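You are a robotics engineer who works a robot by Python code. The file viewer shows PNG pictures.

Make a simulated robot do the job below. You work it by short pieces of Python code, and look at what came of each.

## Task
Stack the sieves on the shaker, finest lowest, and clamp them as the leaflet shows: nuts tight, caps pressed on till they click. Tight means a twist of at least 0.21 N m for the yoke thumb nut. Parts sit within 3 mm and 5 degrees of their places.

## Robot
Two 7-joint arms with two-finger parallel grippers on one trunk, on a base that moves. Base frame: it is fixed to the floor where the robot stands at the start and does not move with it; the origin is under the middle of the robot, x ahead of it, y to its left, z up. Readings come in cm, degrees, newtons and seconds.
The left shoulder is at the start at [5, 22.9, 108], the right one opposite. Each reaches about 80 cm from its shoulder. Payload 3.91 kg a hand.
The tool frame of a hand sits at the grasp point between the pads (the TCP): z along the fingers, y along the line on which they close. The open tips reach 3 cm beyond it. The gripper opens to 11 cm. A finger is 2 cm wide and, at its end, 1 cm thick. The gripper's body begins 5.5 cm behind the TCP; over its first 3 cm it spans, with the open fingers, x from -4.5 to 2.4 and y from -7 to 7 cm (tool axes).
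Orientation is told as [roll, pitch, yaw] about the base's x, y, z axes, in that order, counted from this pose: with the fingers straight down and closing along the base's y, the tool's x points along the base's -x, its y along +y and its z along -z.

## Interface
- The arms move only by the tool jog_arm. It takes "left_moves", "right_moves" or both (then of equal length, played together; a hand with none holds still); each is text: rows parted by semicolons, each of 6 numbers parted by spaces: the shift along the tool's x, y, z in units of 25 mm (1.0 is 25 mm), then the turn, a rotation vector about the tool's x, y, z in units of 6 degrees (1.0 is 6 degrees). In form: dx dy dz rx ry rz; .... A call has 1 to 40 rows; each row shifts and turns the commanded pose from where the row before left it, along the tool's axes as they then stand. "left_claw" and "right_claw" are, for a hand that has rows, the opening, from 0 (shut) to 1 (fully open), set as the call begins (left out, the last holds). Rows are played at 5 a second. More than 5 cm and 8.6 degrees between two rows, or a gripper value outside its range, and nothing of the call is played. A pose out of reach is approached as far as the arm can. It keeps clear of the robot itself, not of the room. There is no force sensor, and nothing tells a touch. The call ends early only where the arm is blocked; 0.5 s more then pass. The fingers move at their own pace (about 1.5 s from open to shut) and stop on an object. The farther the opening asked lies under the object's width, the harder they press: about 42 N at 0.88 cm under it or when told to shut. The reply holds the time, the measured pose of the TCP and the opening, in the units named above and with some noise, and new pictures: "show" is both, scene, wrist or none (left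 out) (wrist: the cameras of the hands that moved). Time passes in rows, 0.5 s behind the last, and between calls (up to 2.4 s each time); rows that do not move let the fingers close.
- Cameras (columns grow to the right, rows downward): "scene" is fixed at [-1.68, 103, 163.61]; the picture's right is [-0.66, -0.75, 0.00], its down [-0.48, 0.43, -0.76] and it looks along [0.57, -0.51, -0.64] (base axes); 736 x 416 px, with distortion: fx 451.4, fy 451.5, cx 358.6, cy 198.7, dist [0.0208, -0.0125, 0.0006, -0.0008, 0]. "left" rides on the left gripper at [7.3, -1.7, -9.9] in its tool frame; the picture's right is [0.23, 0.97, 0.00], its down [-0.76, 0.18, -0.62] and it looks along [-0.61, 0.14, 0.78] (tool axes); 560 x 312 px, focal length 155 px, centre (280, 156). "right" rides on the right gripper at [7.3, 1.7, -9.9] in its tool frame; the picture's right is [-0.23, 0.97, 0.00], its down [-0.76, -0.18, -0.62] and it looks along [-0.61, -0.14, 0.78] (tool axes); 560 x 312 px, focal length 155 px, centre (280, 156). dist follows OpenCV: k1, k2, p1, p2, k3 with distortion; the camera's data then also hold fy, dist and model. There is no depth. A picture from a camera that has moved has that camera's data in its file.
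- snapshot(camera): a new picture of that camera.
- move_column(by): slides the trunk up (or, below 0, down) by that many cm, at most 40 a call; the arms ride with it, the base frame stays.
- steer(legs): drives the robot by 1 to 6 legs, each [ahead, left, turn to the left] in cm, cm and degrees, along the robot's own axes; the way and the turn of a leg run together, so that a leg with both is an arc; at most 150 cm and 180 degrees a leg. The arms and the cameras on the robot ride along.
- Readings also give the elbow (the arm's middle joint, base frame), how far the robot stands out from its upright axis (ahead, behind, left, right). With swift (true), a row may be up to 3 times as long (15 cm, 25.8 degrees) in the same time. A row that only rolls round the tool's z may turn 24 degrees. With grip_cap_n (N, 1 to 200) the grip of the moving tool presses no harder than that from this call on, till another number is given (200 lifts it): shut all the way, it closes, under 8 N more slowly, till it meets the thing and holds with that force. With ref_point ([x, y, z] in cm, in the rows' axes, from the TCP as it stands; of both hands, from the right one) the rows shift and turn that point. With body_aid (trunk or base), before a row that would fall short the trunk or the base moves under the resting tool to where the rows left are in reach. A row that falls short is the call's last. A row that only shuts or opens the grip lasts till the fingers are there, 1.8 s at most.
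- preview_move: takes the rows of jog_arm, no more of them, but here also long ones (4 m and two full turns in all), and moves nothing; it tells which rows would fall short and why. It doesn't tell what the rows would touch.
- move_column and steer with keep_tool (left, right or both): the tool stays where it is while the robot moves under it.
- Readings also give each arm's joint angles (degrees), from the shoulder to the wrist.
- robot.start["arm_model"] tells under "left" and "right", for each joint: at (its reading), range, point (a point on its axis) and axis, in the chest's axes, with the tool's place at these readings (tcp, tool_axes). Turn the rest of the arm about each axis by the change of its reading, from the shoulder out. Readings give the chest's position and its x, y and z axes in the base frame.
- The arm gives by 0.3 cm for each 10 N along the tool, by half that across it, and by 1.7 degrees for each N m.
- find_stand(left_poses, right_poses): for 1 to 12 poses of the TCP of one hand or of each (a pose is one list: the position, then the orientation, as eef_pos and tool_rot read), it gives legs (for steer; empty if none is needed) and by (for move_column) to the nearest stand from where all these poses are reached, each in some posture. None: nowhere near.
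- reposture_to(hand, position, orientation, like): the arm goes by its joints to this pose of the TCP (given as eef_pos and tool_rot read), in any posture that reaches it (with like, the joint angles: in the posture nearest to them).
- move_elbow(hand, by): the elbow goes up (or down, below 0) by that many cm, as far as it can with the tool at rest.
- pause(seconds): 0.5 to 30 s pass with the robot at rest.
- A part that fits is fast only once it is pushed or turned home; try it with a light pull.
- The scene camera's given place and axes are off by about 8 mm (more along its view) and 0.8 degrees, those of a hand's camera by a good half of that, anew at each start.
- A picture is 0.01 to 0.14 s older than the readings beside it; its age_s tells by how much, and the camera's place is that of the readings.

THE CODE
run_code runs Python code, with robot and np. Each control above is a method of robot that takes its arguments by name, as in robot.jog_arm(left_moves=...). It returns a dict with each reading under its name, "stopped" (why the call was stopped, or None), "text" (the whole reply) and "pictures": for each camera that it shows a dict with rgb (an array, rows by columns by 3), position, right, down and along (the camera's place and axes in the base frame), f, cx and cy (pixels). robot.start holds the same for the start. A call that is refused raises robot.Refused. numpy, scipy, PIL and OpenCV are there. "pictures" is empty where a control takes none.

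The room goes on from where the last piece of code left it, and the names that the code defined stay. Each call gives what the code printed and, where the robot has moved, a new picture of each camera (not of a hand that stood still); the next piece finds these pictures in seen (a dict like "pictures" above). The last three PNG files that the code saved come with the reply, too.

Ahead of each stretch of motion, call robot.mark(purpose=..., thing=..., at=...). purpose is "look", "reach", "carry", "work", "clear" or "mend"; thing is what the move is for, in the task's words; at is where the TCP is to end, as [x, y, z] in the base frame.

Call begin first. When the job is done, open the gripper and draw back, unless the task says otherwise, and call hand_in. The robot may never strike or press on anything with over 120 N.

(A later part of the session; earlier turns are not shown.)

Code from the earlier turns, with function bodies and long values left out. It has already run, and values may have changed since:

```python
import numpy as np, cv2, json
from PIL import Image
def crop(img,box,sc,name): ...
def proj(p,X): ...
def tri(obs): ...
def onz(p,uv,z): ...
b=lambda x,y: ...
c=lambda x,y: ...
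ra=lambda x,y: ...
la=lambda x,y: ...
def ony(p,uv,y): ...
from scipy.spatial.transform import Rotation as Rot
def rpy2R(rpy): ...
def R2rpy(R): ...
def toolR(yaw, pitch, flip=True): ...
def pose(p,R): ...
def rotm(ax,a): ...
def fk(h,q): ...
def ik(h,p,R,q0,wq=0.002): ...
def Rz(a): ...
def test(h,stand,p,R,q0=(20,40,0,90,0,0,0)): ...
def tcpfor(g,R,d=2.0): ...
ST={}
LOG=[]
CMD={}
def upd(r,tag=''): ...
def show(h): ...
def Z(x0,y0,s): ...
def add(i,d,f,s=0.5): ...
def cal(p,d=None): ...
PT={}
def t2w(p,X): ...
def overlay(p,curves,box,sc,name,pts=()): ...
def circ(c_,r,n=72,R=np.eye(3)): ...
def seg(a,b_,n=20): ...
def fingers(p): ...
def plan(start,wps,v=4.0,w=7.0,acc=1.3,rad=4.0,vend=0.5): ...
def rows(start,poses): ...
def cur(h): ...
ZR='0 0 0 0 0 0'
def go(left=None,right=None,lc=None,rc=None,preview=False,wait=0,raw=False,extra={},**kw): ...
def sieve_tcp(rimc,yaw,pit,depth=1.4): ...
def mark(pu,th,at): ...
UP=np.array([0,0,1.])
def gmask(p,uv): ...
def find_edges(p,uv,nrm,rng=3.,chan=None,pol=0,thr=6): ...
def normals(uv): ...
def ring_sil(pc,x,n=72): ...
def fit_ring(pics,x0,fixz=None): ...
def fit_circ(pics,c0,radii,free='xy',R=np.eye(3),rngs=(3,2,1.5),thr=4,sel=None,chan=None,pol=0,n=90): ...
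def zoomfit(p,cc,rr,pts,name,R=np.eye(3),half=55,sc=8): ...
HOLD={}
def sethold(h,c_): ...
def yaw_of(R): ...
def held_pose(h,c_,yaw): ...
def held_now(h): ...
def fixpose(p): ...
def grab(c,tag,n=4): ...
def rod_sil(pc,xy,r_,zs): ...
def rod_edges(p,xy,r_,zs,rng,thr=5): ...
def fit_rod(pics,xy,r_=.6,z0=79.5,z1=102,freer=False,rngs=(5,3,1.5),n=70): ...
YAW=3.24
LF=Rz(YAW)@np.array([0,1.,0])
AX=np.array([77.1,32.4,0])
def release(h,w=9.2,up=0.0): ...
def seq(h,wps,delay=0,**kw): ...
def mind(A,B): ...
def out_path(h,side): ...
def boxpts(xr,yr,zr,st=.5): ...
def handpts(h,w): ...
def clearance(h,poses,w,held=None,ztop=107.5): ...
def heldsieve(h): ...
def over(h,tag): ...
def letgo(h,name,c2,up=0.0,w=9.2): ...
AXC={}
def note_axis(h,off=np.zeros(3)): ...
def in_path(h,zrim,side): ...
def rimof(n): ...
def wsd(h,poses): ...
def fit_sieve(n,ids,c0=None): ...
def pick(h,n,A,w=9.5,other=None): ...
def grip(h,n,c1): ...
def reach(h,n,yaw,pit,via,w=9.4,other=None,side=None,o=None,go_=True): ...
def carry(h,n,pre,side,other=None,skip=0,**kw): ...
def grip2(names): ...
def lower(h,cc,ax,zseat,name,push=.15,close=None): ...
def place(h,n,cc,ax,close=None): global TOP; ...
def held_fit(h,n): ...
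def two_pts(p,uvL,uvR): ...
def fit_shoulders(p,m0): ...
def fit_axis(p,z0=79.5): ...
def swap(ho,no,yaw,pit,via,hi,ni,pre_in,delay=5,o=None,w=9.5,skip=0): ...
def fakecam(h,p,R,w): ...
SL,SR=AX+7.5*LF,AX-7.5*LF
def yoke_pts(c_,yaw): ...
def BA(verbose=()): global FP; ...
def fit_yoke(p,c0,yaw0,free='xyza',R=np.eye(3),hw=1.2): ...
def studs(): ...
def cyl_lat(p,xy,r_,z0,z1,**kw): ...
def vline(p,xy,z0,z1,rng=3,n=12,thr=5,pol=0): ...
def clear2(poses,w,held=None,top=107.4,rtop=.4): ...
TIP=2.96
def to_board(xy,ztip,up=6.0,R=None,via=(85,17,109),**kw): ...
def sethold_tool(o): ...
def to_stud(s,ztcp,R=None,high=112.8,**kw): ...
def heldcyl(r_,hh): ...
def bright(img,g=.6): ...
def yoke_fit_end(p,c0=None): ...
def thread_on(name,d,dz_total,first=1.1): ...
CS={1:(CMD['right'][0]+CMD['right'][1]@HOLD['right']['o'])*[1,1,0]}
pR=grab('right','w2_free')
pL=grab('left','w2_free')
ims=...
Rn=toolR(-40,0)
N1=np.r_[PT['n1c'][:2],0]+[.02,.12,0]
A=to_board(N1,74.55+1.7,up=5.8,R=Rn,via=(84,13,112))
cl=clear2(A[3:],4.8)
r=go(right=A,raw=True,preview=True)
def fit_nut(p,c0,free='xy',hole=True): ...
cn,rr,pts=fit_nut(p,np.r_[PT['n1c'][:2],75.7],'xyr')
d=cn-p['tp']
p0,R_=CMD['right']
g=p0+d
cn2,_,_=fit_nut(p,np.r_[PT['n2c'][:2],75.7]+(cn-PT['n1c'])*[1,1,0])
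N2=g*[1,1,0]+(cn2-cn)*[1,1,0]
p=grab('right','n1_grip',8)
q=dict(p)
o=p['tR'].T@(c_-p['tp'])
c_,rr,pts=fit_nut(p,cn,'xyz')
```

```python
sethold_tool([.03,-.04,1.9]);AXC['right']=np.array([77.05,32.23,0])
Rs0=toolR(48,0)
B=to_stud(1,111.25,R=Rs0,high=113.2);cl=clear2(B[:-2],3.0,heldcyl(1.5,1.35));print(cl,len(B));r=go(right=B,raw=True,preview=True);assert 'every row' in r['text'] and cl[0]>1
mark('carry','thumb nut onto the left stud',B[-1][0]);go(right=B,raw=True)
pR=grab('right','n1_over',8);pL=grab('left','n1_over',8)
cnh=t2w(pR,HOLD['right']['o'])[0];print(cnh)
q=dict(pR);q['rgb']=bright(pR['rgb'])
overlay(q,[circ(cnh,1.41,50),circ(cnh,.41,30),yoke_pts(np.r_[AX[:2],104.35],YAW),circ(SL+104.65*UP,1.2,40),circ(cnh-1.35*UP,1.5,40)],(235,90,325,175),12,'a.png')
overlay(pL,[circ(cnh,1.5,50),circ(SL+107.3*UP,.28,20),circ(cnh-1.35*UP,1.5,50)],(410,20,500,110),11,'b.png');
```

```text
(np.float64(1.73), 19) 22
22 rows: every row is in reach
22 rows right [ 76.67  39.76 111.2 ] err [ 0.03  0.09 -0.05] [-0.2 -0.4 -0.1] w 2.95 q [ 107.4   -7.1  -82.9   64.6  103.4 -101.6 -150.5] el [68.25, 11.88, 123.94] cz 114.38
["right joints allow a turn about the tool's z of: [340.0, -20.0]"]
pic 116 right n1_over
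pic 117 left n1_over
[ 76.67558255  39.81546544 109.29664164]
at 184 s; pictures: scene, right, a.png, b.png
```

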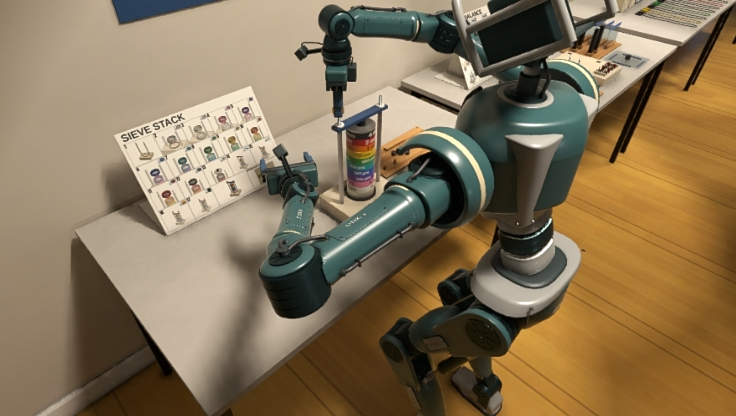

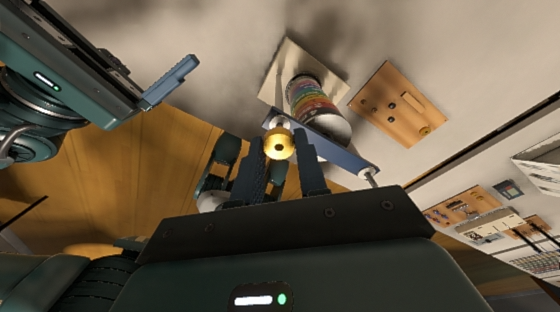

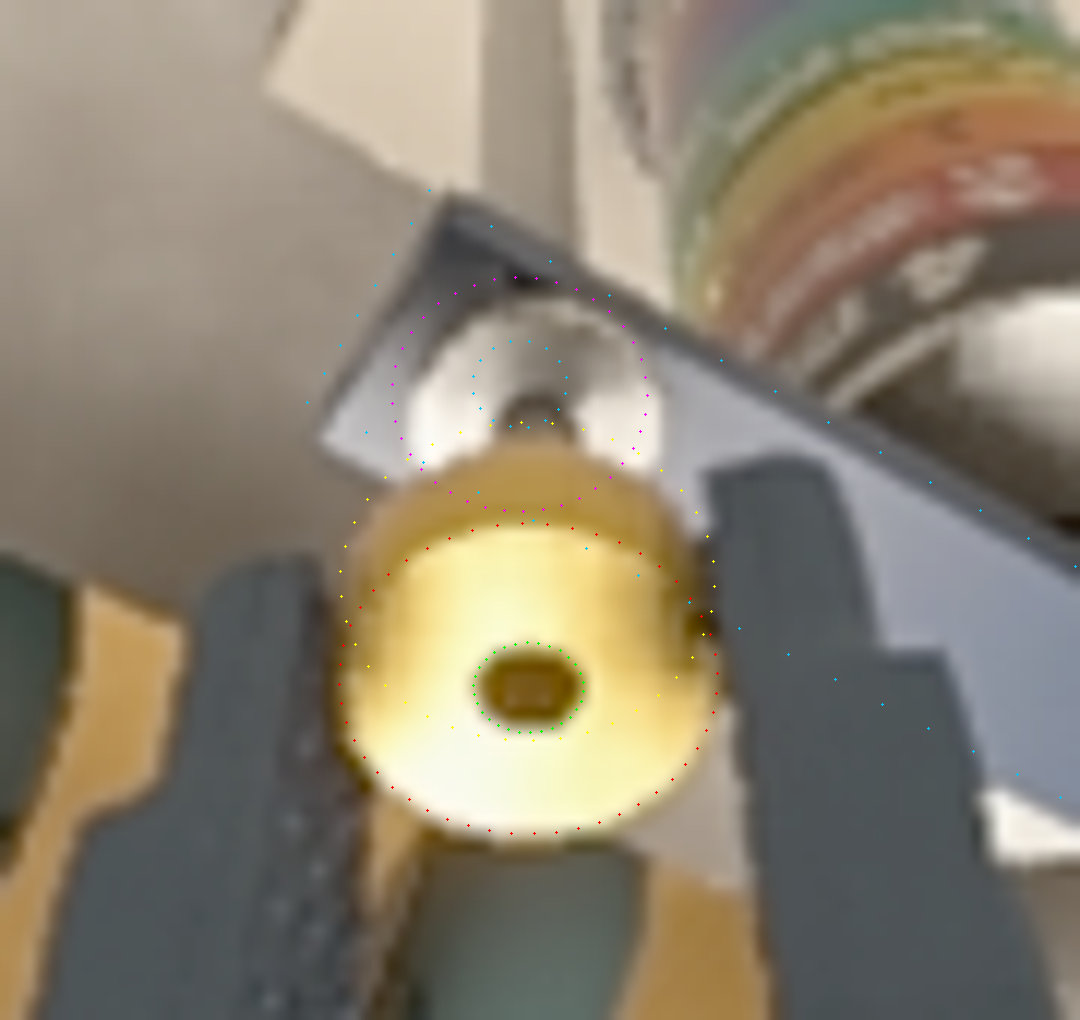

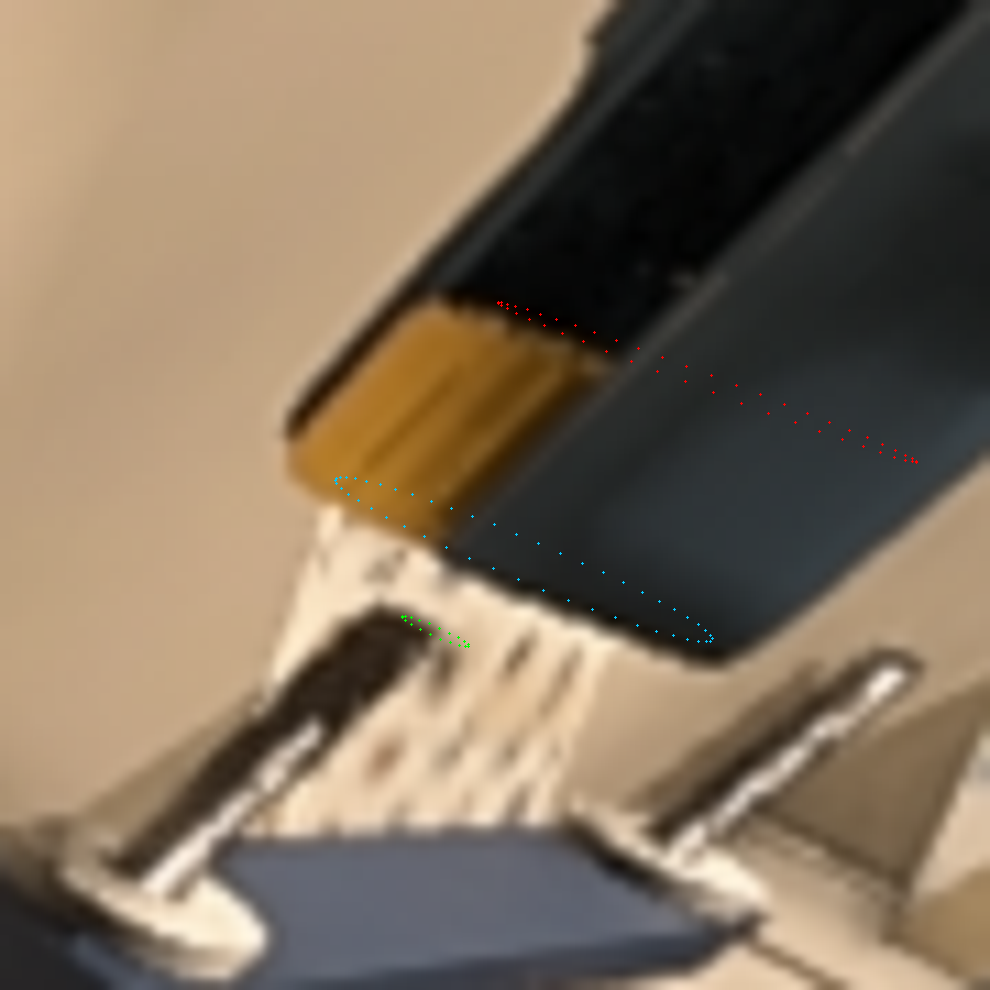

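```python
def latdir(p,xy):
    d=np.r_[np.array(xy[:2])-cal(p)['position'][:2],0];d/=np.linalg.norm(d);return np.array([-d[1],d[0],0])
def edge_lat(p,xy,off,z0,z1,pol=0,rng=2.5):
    lat=latdir(p,xy);r=vline(p,np.r_[xy[:2],0]+off*lat,z0,z1,pol=pol,rng=rng);return off+r[0],r[1],r[3]
# left camera
lL=latdir(pL,SL)
a=edge_lat(pL,SL,.55,106.3,106.9,1);b_=edge_lat(pL,SL,-.17,106.3,106.9,-1);c_=edge_lat(pL,SL,1.8,108.15,108.9,0,3);print('L stud',a[:2],b_[:2],'nut edge',c_[:2])
overlay(pL,[],(420,35,480,95),16,'b.png',np.vstack([a[2],b_[2],c_[2]]))
# right camera
lR=latdir(pR,SL)
a2=edge_lat(pR,SL,.5,92,101,0,3);b2=edge_lat(pR,SL,-.8,92,101,0,3);print('R rod',a2[:2],b2[:2])
cw_,rr,pts=fit_circ([pR],np.array([76.5,39.5,104.65]),[1.2],'xy',n=60,pol=-1,sel=lambda e,k:e@[.67,.74,0]>-.35)
cn_,rr2,pts2=fit_nut(pR,cnh,'xyz');cn_,rr2,pts2=fit_nut(pR,cnh,'xy');print('nut',cn_,'lat',(cn_-SL)@lR,'washer lat',(cw_-SL)@lR,lR,lL)
overlay(q,[circ(cw_,1.2,40)],(245,70,315,165),11,'a.png',np.vstack([a2[2],b2[2],pts,pts2]));
```

```text
L stud (np.float64(0.576392495259694), np.float64(0.031150723809348888)) (np.float64(-0.09010043976140276), np.float64(0.011648204576039996)) nut edge (np.float64(1.9513939064900325), np.float64(0.0023346442879329564))
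R rod (np.float64(0.7000962713144467), np.float64(0.02954098125425988)) (np.float64(-0.5207727415959562), np.float64(0.07149142133481752))
fit [ 76.6   39.62 104.65] [1.2] med 0.36 n 33
fit [ 76.66  39.79 109.29] [1.4  0.41] med 0.17 n 64
fit [ 76.66  39.8  109.3 ] [1.4  0.41] med 0.17 n 64
nut [ 76.66158261  39.79589355 109.29664164] lat 0.06798180954596038 washer lat 0.17848494295397982 [ 0.56261597 -0.82671837  0.        ] [0.9395207  0.34249212 0.        ]
at 184 s; pictures: b.png, a.png
```

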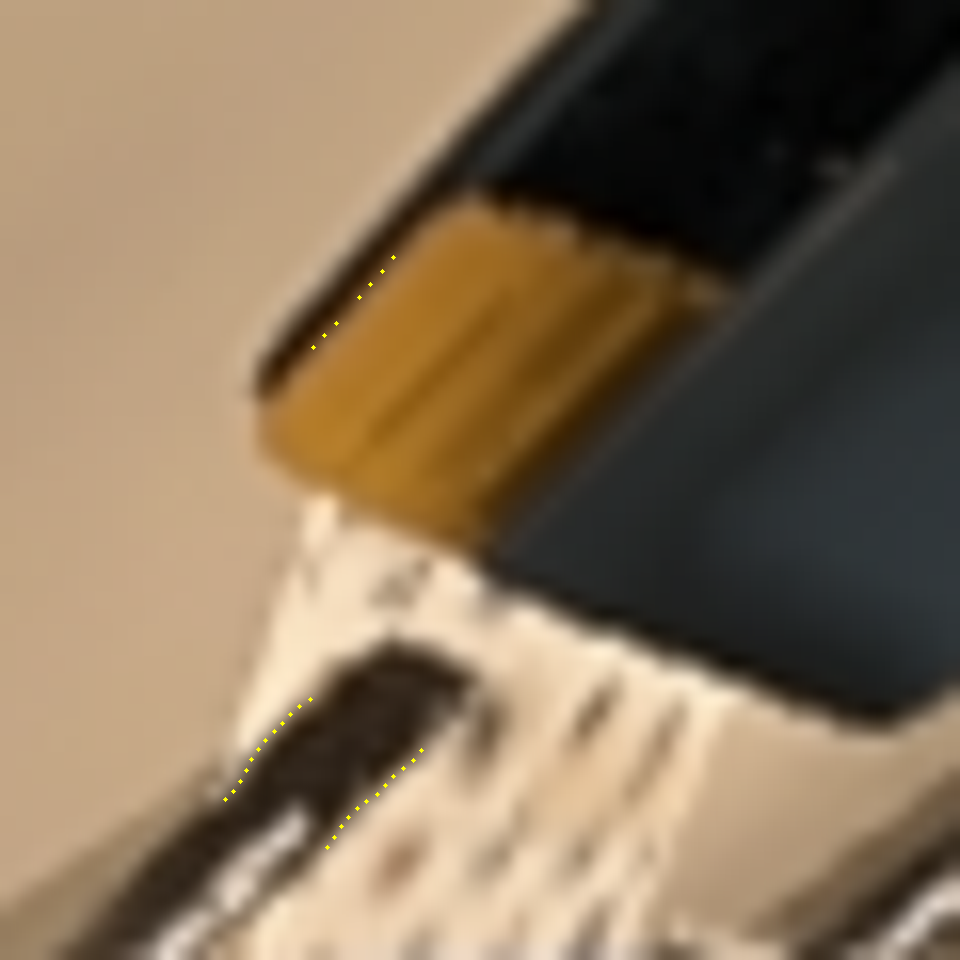

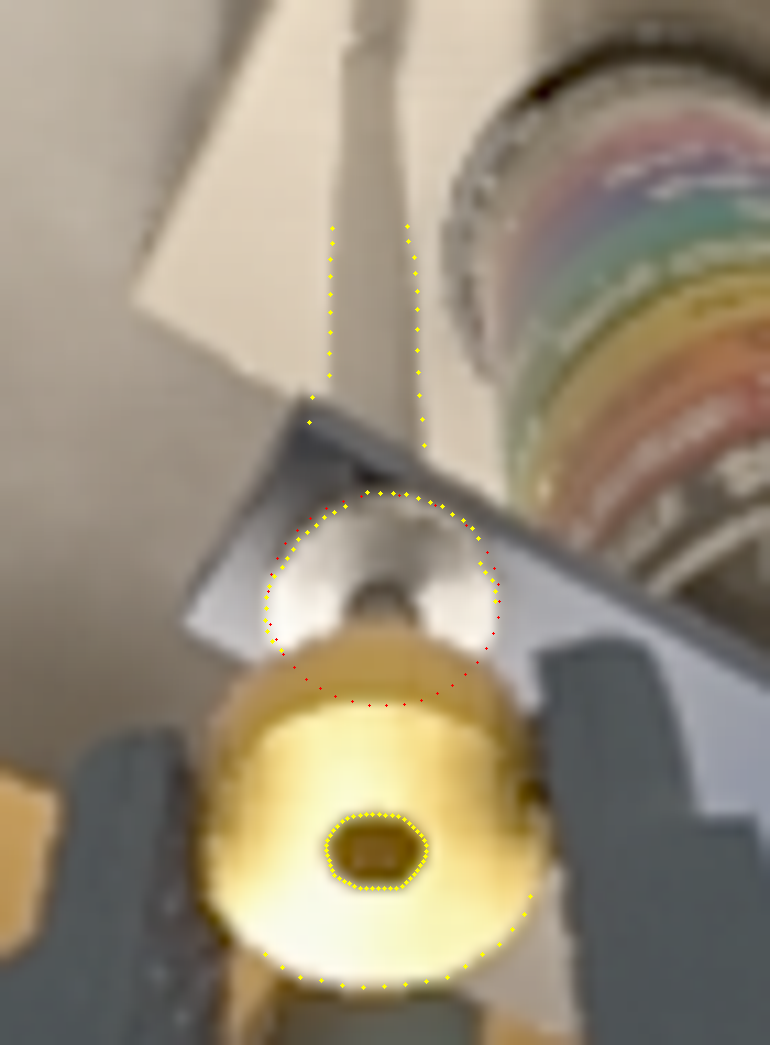

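```python
p0,R_=CMD['right'];go(right=[(p0+[-.13,-.2,-.4],R_)],v=.4,acc=.4,vend=.15)
pR=grab('right','n1_over2',8);pL=grab('left','n1_over2',8);q=dict(pR);q['rgb']=bright(pR['rgb'])
a=edge_lat(pL,SL,.55,106.3,106.9,1);b_=edge_lat(pL,SL,-.17,106.3,106.9,-1);c_=edge_lat(pL,SL,1.75,107.75,108.5,0,2.5);print('L stud',a[:2],b_[:2],'nut edge',c_[:2],'nut-stud',c_[0]-1.53-(a[0]+b_[0])/2)
overlay(pL,[],(420,35,480,95),16,'b.png',np.vstack([a[2],b_[2],c_[2]]))
cnh=t2w(pR,HOLD['right']['o'])[0];cn_,rr2,pts2=fit_nut(pR,cnh,'xy')
overlay(q,[circ(cn_,1.41,50),circ(np.r_[cn_[:2],104.65],1.2,40),circ(np.r_[cn_[:2],104.65],.45,20),yoke_pts(np.r_[cn_[:2],104.35]-7.5*LF,YAW)],(245,90,315,165),14,'a.png');
```

```text
3 rows right [ 76.52  39.68 110.73] err [ 0.01  0.21 -0.12] [-0.2 -0.4 -0.1] w 2.95 q [ 106.9   -6.5  -83.    66.   103.1 -101.3 -149.9] el [68.65, 11.24, 123.6] cz 114.38
["right joints allow a turn about the tool's z of: [340.0, -20.0]"]
pic 118 right n1_over2
pic 119 left n1_over2
L stud (np.float64(0.5746528849770112), np.float64(0.028654953586810222)) (np.float64(-0.08981176145797205), np.float64(0.007141751960168254)) nut edge (np.float64(1.943822090179121), np.float64(0.012705398601829657)) nut-stud 0.1714015284196014
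fit [ 76.53  39.7  108.83] [1.4  0.41] med 0.18 n 64
at 184 s; pictures: scene, right, b.png, a.png
```

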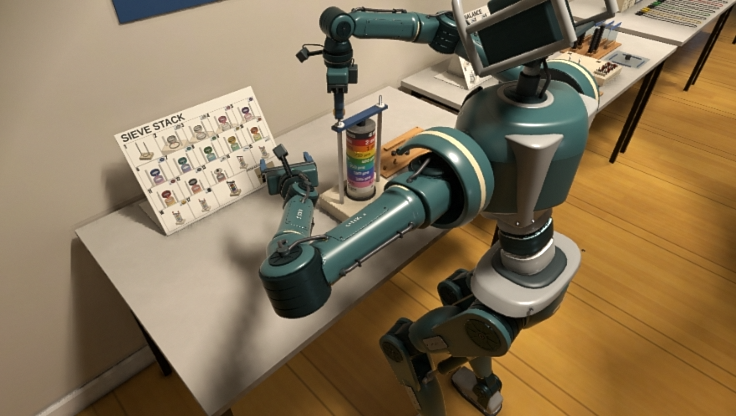

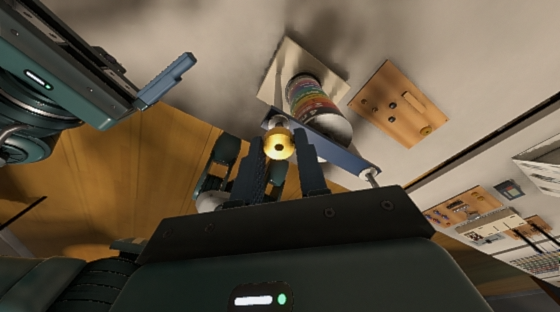

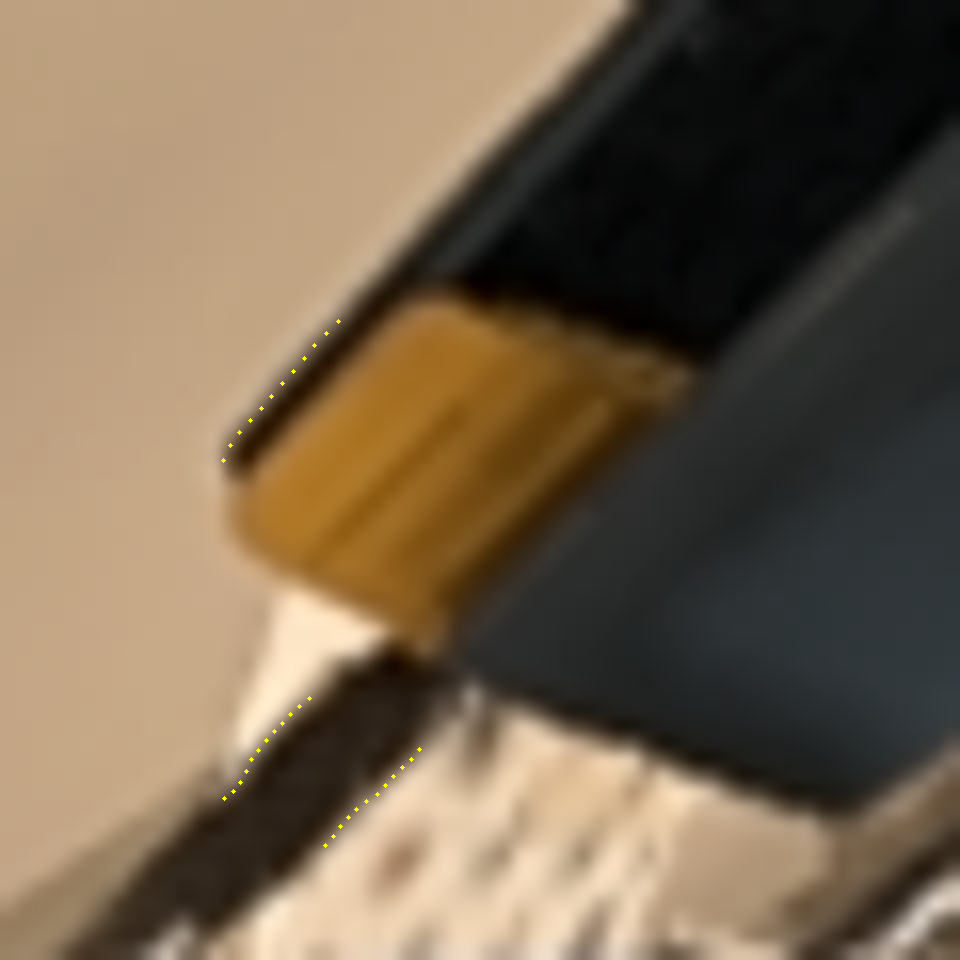

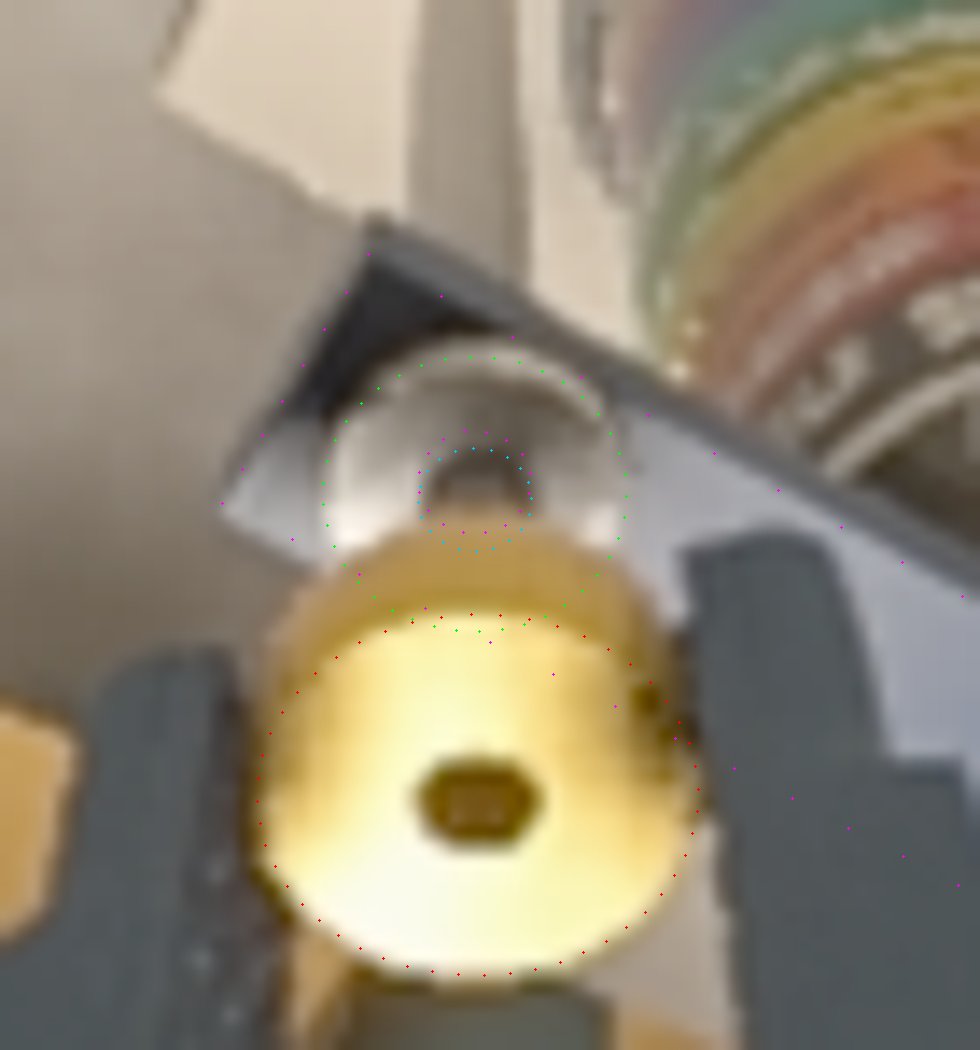

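```python
def leftview(p,s,name,zs=(),sc=12):
    S_=(SL+.243*latdir(p,SL)) if s==1 else (SR+.3*latdir(p,SR));lat=latdir(p,S_)
    C=[np.array([S_+z*UP+t*lat for t in np.linspace(-2.2,2.2,23)]) for z in zs]
    return overlay(p,C,(395,35,485,125) if s==1 else (440,50,520,120),sc,name)
p0,R_=CMD['right'];mark('carry','thumb nut onto the left stud',p0-.8*UP)
go(right=[(p0-.8*UP,R_)],v=.25,acc=.25,vend=.2)
pR=grab('right','n1_on',8);pL=grab('left','n1_on',8);leftview(pL,1,'b.png',(106.5,107,107.5,108,108.5));crop(bright(pR['rgb']),(245,90,315,165),10,'a.png')
```

```text
4 rows right [ 76.57  39.58 110.03] err [ 0.06  0.11 -0.02] [-0.2 -0.4 -0.2] w 2.95 q [ 106.    -6.3  -83.4   66.7  102.5 -100.6 -149.5] el [68.98, 11.6, 122.9] cz 114.38
["right joints allow a turn about the tool's z of: [340.0, -20.0]"]
pic 120 right n1_on
pic 121 left n1_on
at 186 s; pictures: scene, right, b.png, a.png
```

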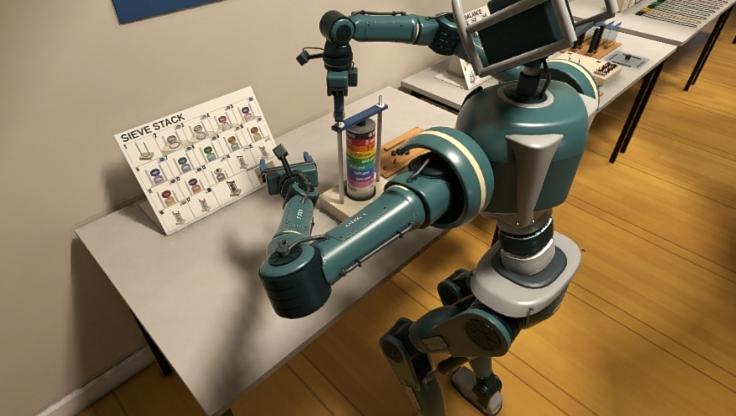

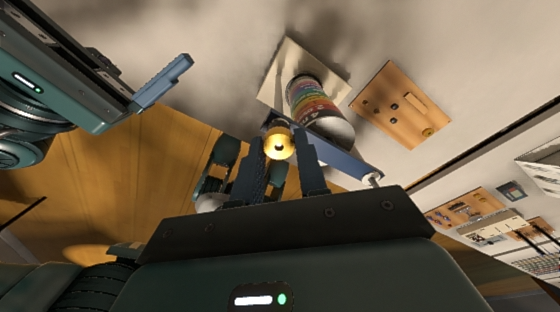

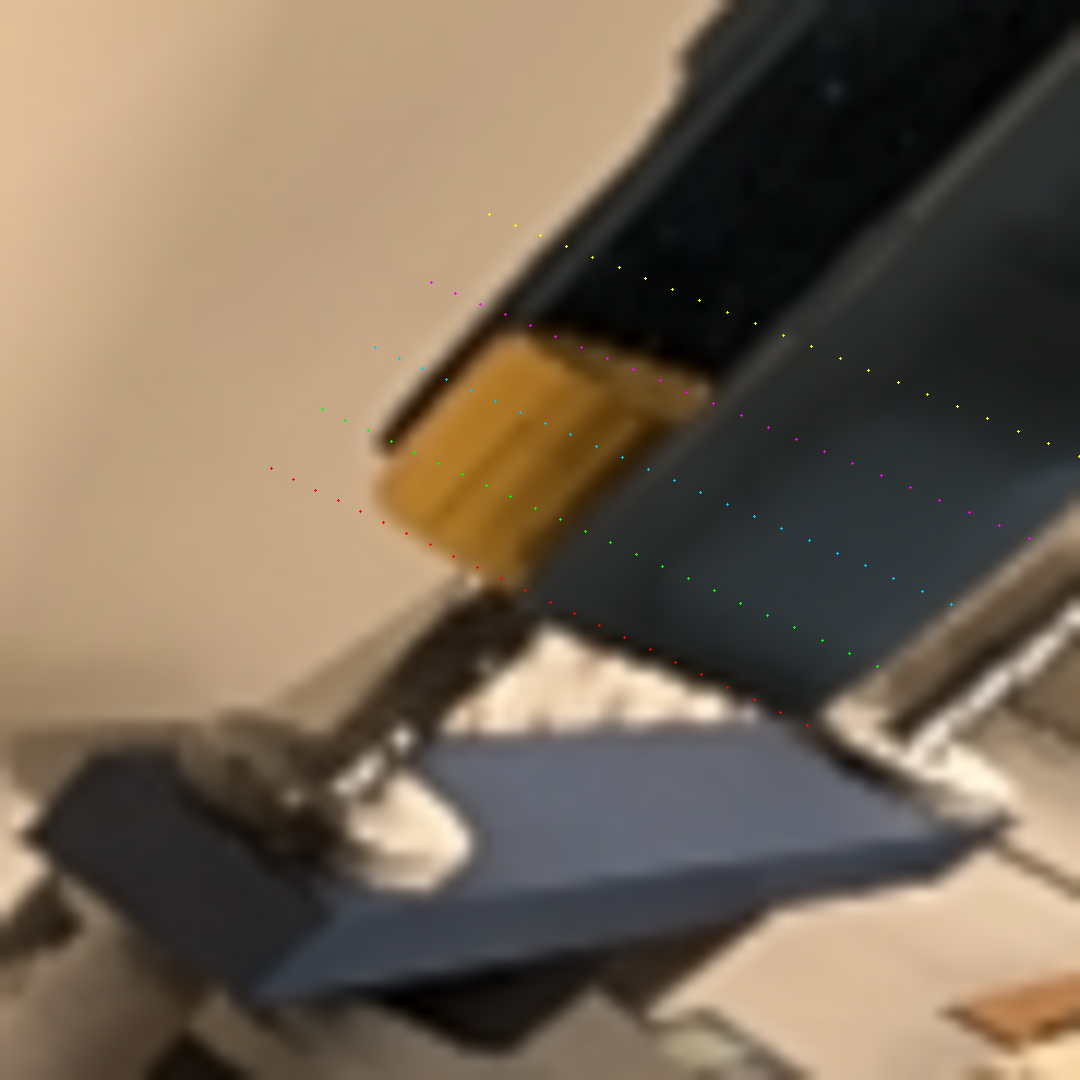

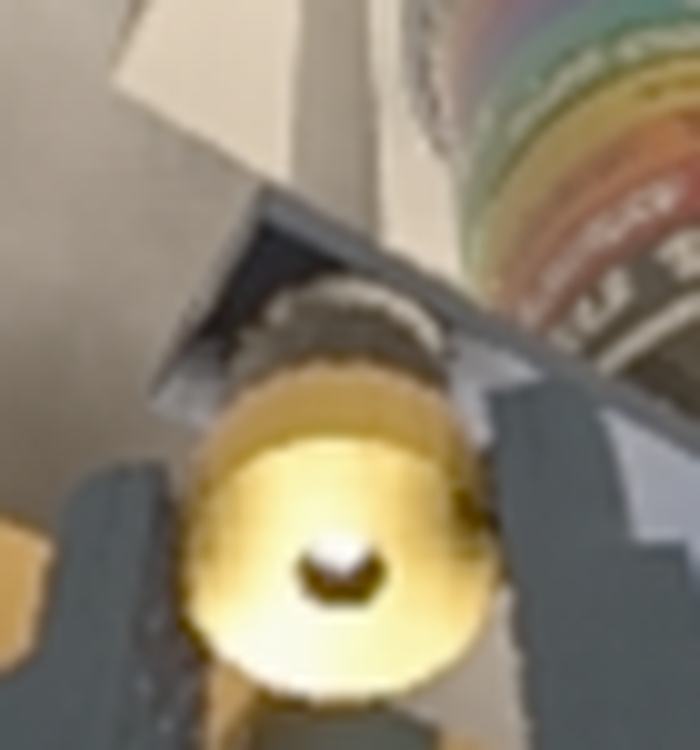

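```python
mark('carry','thumb nut down the left stud',CMD['right'][0]-2*UP)
for k in range(4):
    p0,R_=CMD['right'];go(right=[(p0-.25*UP,R_),(p0-.5*UP,R_)],raw=True)
    if ST['right']['p'][2]-CMD['right'][0][2]>.17: break
pR=grab('right','n1_on2',8);pL=grab('left','n1_on2',8);leftview(pL,1,'b.png',(105,105.5,106,106.5,107));crop(bright(pR['rgb']),(245,90,315,165),10,'a.png')
```

```text
2 rows right [ 76.65  39.68 109.57] err [0.14 0.21 0.02] [-0.2 -0.4 -0.2] w 2.95 q [ 105.5   -6.1  -83.6   67.1  102.2 -100.2 -149.4] el [69.07, 11.32, 122.75] cz 114.38
["right joints allow a turn about the tool's z of: [340.0, -20.0]"]
2 rows right [ 76.56  39.71 108.95] err [ 0.05  0.24 -0.1 ] [-0.2 -0.4 -0.2] w 2.95 q [ 105.    -6.1  -83.8   67.6  101.8  -99.8 -149.1] el [68.76, 11.23, 122.63] cz 114.38
["right joints allow a turn about the tool's z of: [340.0, -20.0]"]
2 rows right [ 76.49  39.77 108.49] err [-0.02  0.3  -0.06] [-0.1 -0.4 -0.1] w 2.91 q [ 104.5   -5.9  -84.    68.1  101.5  -99.4 -149. ] el [68.73, 11.15, 122.18] cz 114.38
["right joints allow a turn about the tool's z of: [340.0, -20.0]"]
2 rows right [ 76.49  39.76 108.49] err [-0.02  0.29  0.44] [-0.1 -0.2 -0.2] w 2.92 q [ 104.4   -5.8  -84.    68.2  101.4  -99.3 -149. ] el [68.73, 11.15, 122.18] cz 114.31
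["right joints allow a turn about the tool's z of: [340.0, -20.0]"]
pic 122 right n1_on2
pic 123 left n1_on2
at 188 s; pictures: scene, right, b.png, a.png
```

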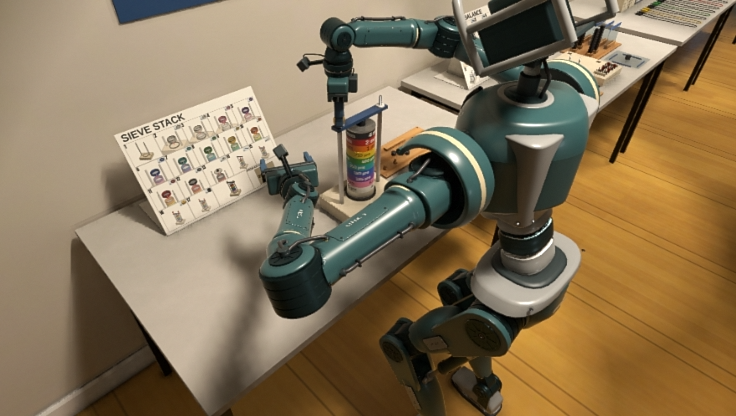

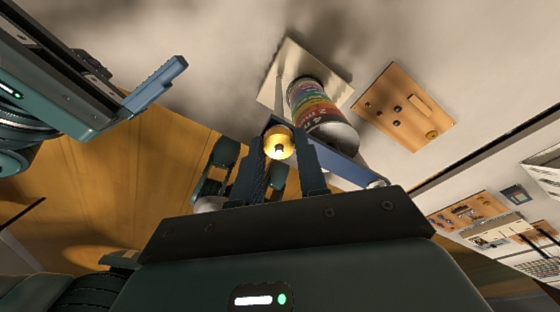

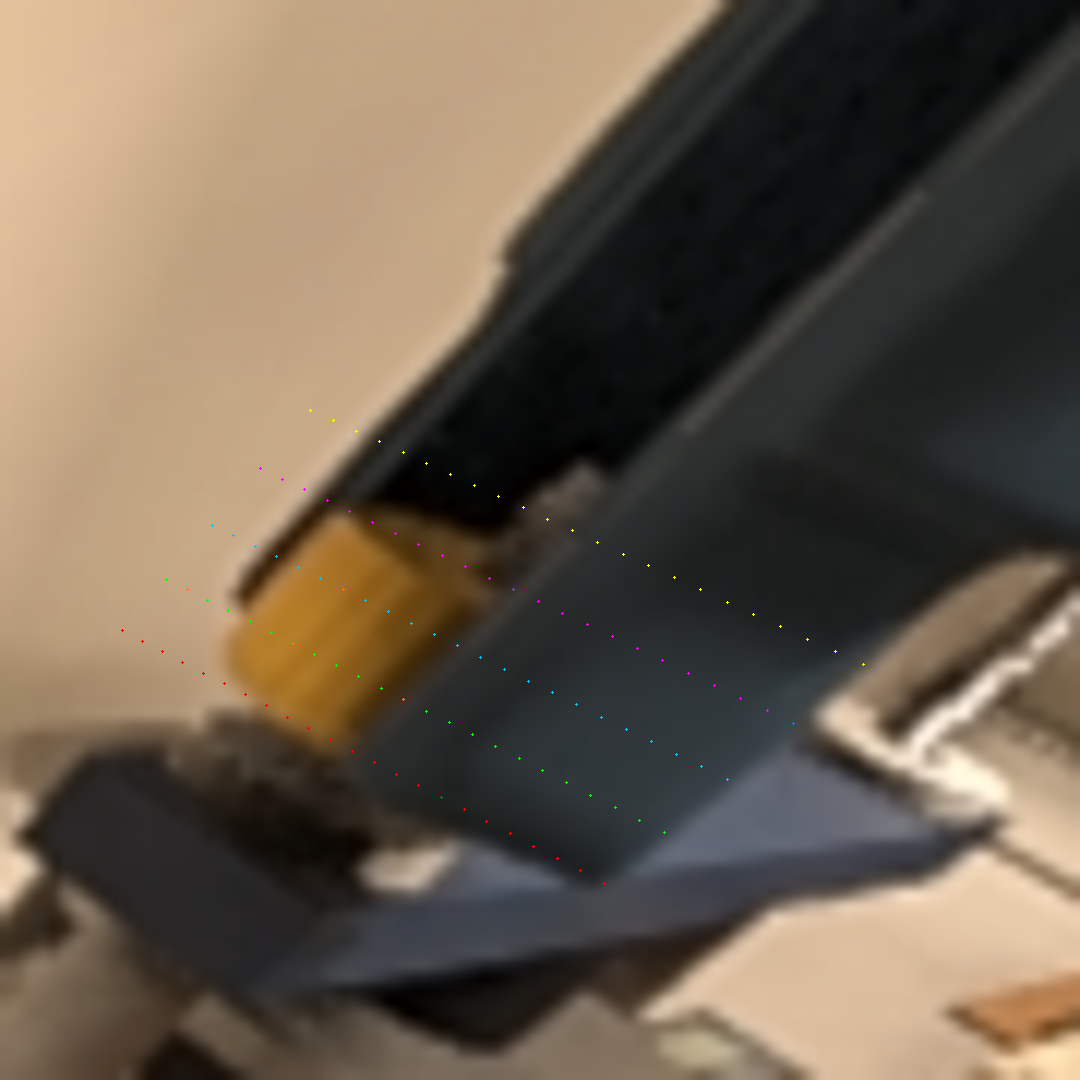

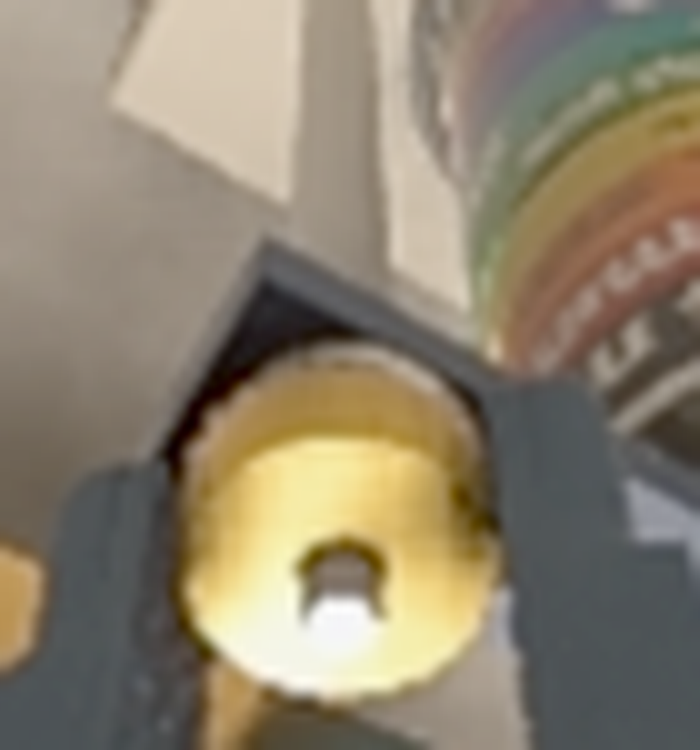

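```python
PIV=np.array([.15,-.04,0])
def spin(deg,dz=0.,claw=None,step=20,extra={},lead=0):
    """roll about the nut's axis; clockwise from above is positive. dz: down"""
    p0,R_=CMD['right'];c_=p0+R_@PIV;sg=np.sign(deg);a=abs(deg)
    for N in range(1,60):
        k=np.arange(N);st=np.minimum(np.minimum(step,8*(k+1)),6*(N-k))
        if st.sum()>=a: break
    st=st*a/st.sum()*sg
    rws=[ZR]*lead+['0 0 0 0 0 %.4f'%(x/6) for x in st]
    if dz: rws=['0 0 %.4f 0 0 0'%(dz/2.5)]+rws
    kw=dict(right_moves=';'.join(rws),ref_point=[float(x) for x in PIV],**extra)
    if claw is not None: kw['right_claw']=claw/11
    r=robot.jog_arm(**kw);upd(r)
    R1=R_@Rz(deg);CMD['right']=(c_-R1@PIV+dz*R_[:,2],R1);h='right'
    e=ST[h]['p']-CMD[h][0];ew=np.degrees(Rot.from_matrix(ST[h]['R']@R1.T).as_rotvec())
    print(len(rws),'rows',ST[h]['p'],'err',e.round(2),ew.round(2),'w',ST[h]['w'],'q',ST[h]['q'],'yaw',round(yaw_of(R1),1),r['stopped'])
    return r
mark('work','screw the left thumb nut down',CMD['right'][0])
spin(120,step=15)
pR=grab('right','n1_t1',8);pL=grab('left','n1_t1',8);leftview(pL,1,'b.png',(105,105.5,106,106.5,107));crop(bright(pR['rgb']),(245,105,315,180),10,'a.png')
```

```text
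10 rows [ 76.62  39.9  108.44] err [0.13 0.16 0.39] [-0.07 -0.44 -0.3 ] w 2.92 q [109.6  -6.1 -91.6  67.6 109.  -94.  -30.4] yaw -72.0 None
pic 124 right n1_t1
pic 125 left n1_t1
at 191 s; pictures: scene, right, b.png, a.png
```

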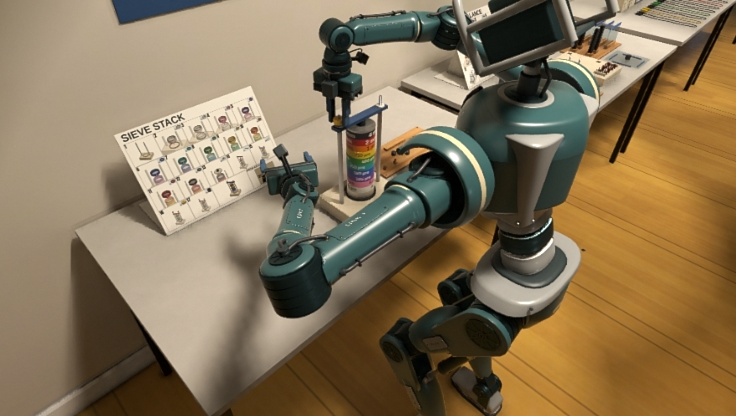

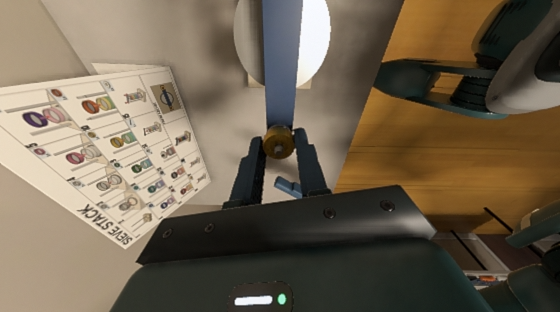

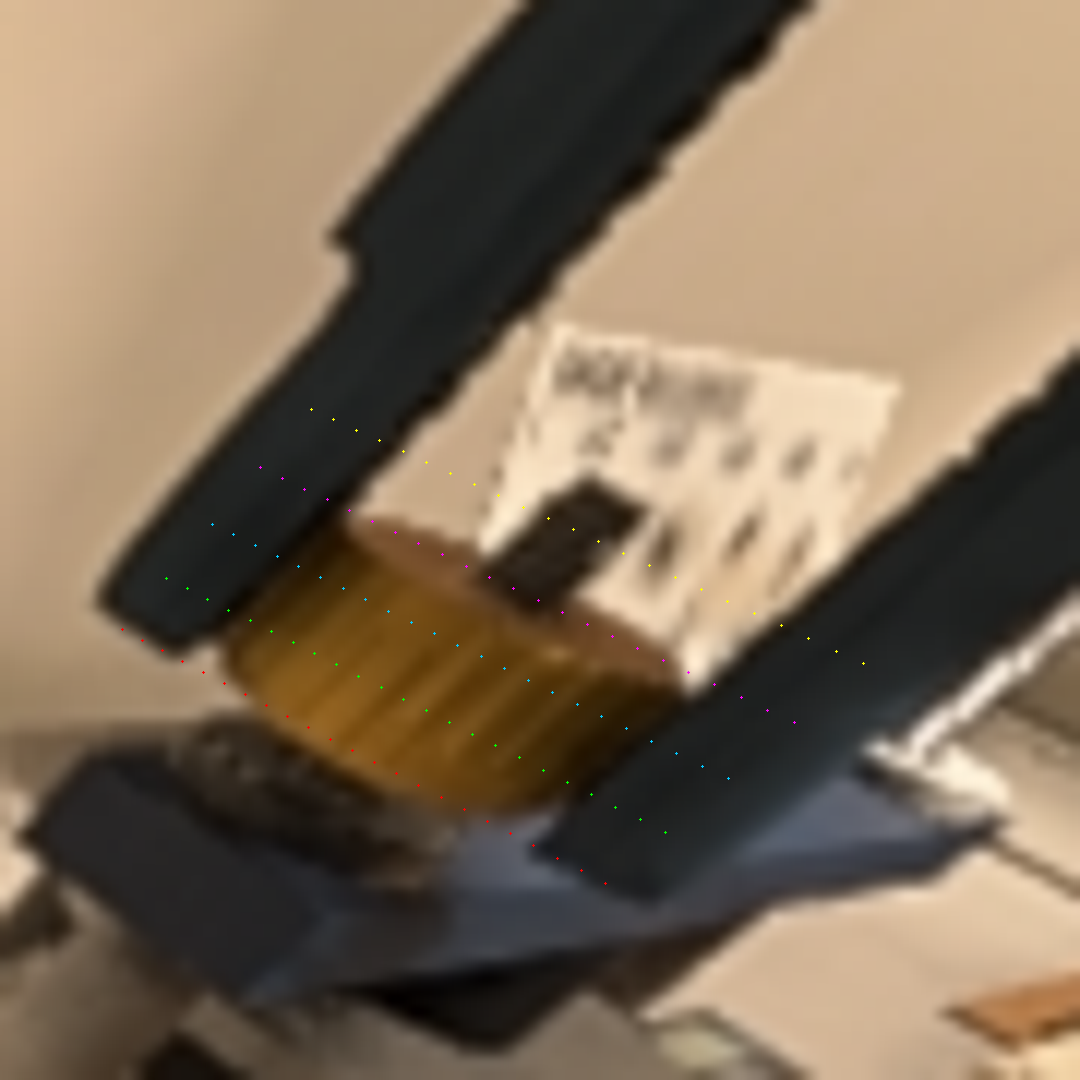

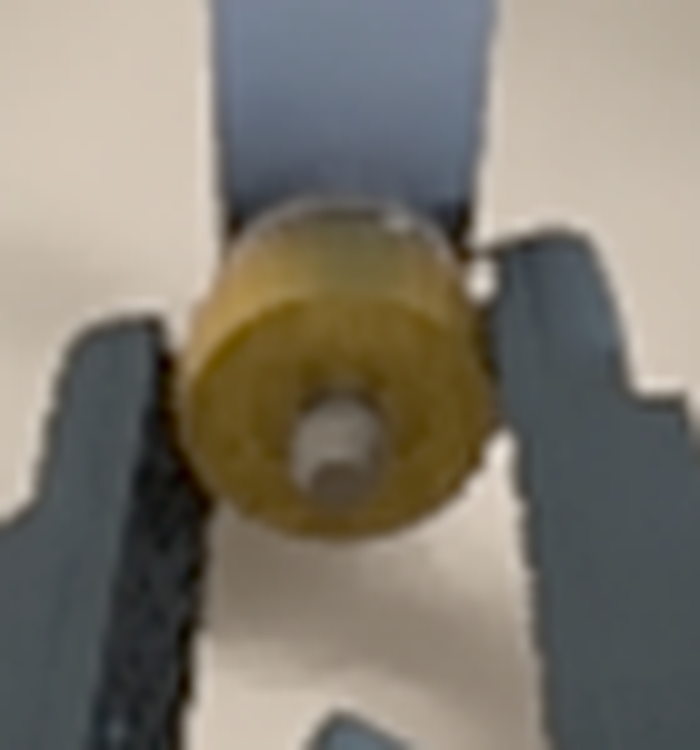

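```python
def nut_z(p,s,z0,which='bottom',az=(-75,75),show=None):
    """height of the nut's near lower edge in the resting left camera"""
    S_=(SL+.243*latdir(p,SL)) if s==1 else (SR+.3*latdir(p,SR));lat=latdir(p,S_);tw=np.array([-lat[1],lat[0],0]);pc=cal(p)
    if (pc['position']-S_)@tw<0: tw=-tw
    a=np.radians(np.linspace(*az,25));z=z0
    for rng in(3,1.5):
        P=S_+1.45*(np.cos(a)[:,None]*tw+np.sin(a)[:,None]*lat)+z*UP;uv=proj(pc,P);v=(proj(pc,P+.01*UP)-uv)/.01;g=np.linalg.norm(v,axis=1);n=v/g[:,None]
        e,ok=find_edges(p,uv,n,rng,chan=lambda x:x[...,0]-x[...,2],pol=1,thr=3);dz=(((e-uv)*n).sum(1)/g)[ok];z+=np.median(dz)
    print('nut bottom z %.3f  sd %.3f n %d'%(z,np.std(dz),len(dz)));return z
for i in(123,125): nut_z(LOG[i],1,105.15,az=(30,70))
spin(190)
pR=grab('right','n1_t2',8);pL=grab('left','n1_t2',8);nut_z(pL,1,105.1,az=(30,70));nut_z(pL,1,105.1);leftview(pL,1,'b.png',(104.35,104.65,105,106.5),sc=10);
```

```text
nut bottom z 105.285  sd 0.030 n 25
nut bottom z 105.265  sd 0.048 n 17
12 rows [ 76.68  39.76 108.29] err [0.04 0.3  0.24] [-0.18 -0.13  0.  ] w 2.92 q [ 124.1   -8.8 -112.6   67.9  132.   -80.9  151.4] yaw 98.0 None
pic 126 right n1_t2
pic 127 left n1_t2
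nut bottom z 105.175  sd 0.055 n 25
nut bottom z 105.117  sd 0.038 n 22
at 193 s; pictures: scene, right, b.png
```

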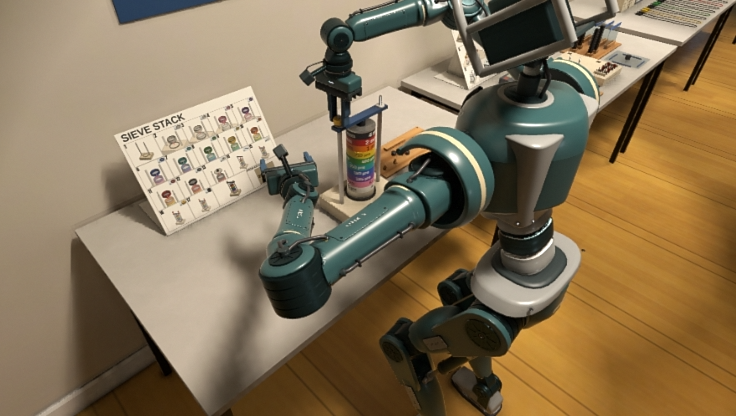

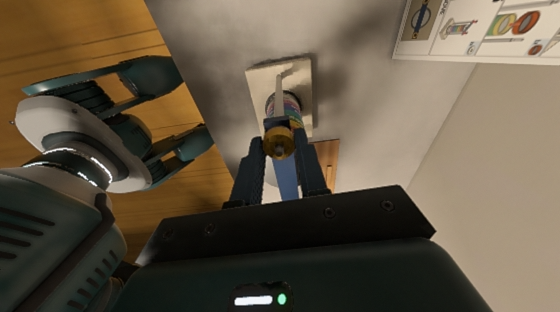

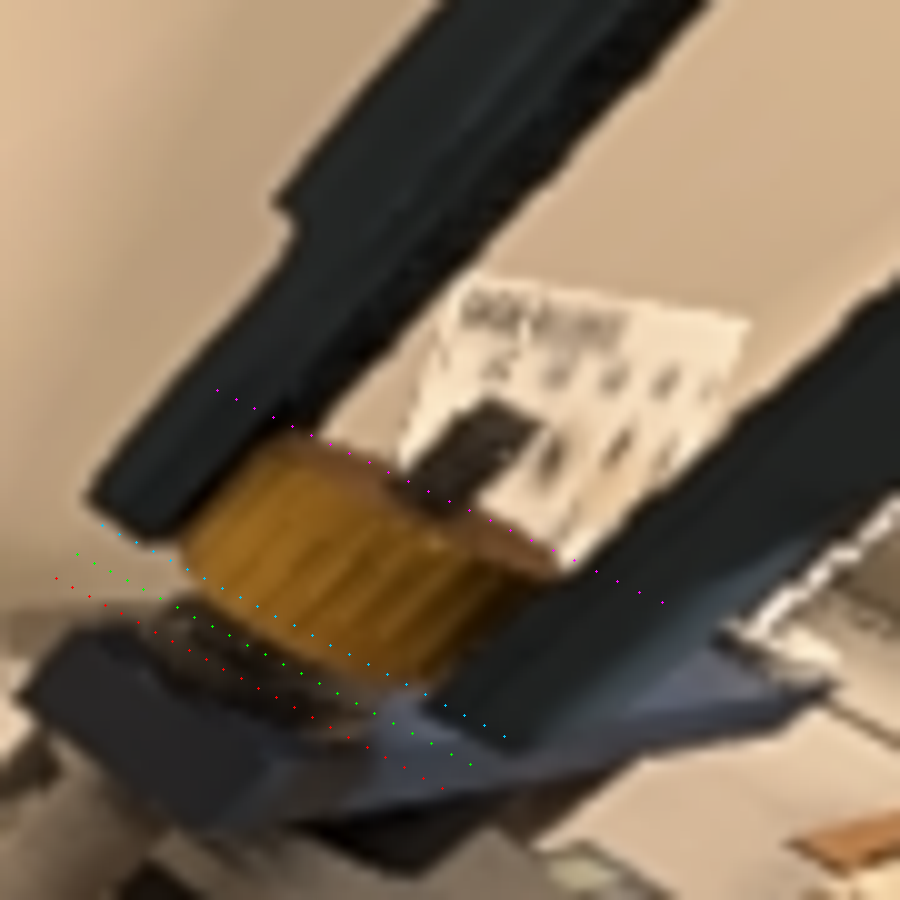

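```python
def stroke(s,zguess,deg=320,back=320,tag='st',cap=20):
    t0=ST['r']['clock']
    spin(-back,claw=3.8,lead=1,step=24);t1=ST['r']['clock']
    grab('right',tag+'_back',2)
    spin(deg,claw=0,lead=3,step=24,extra=dict(grip_cap_n=cap));print('t',t1-t0,ST['r']['clock']-t1)
    pR=grab('right',tag,4);pL=grab('left',tag,8);z=nut_z(pL,s,zguess);leftview(pL,s,'b.png',(104.35,104.65,105,106.5),sc=8);return z
z=stroke(1,105.0)
```

```text
17 rows [ 76.67  39.62 107.95] err [ 0.14  0.16 -0.1 ] [-0.14 -0.03  0.  ] w 3.82 q [ 103.5   -5.7  -83.7   68.4  100.8  -99.5 -159. ] yaw 58.0 None
pic 128 right st_back
19 rows [ 76.62  39.6  107.81] err [-0.02  0.14 -0.24] [-0.2  -0.03 -0.3 ] w 2.91 q [ 123.6   -8.7 -112.6   68.2  131.6  -80.6  152. ] yaw 98.0 None
t 4.0 5.199999999999989
pic 129 right st
pic 130 left st
nut bottom z 105.022  sd 0.036 n 25
at 202 s; pictures: scene, right, b.png
```

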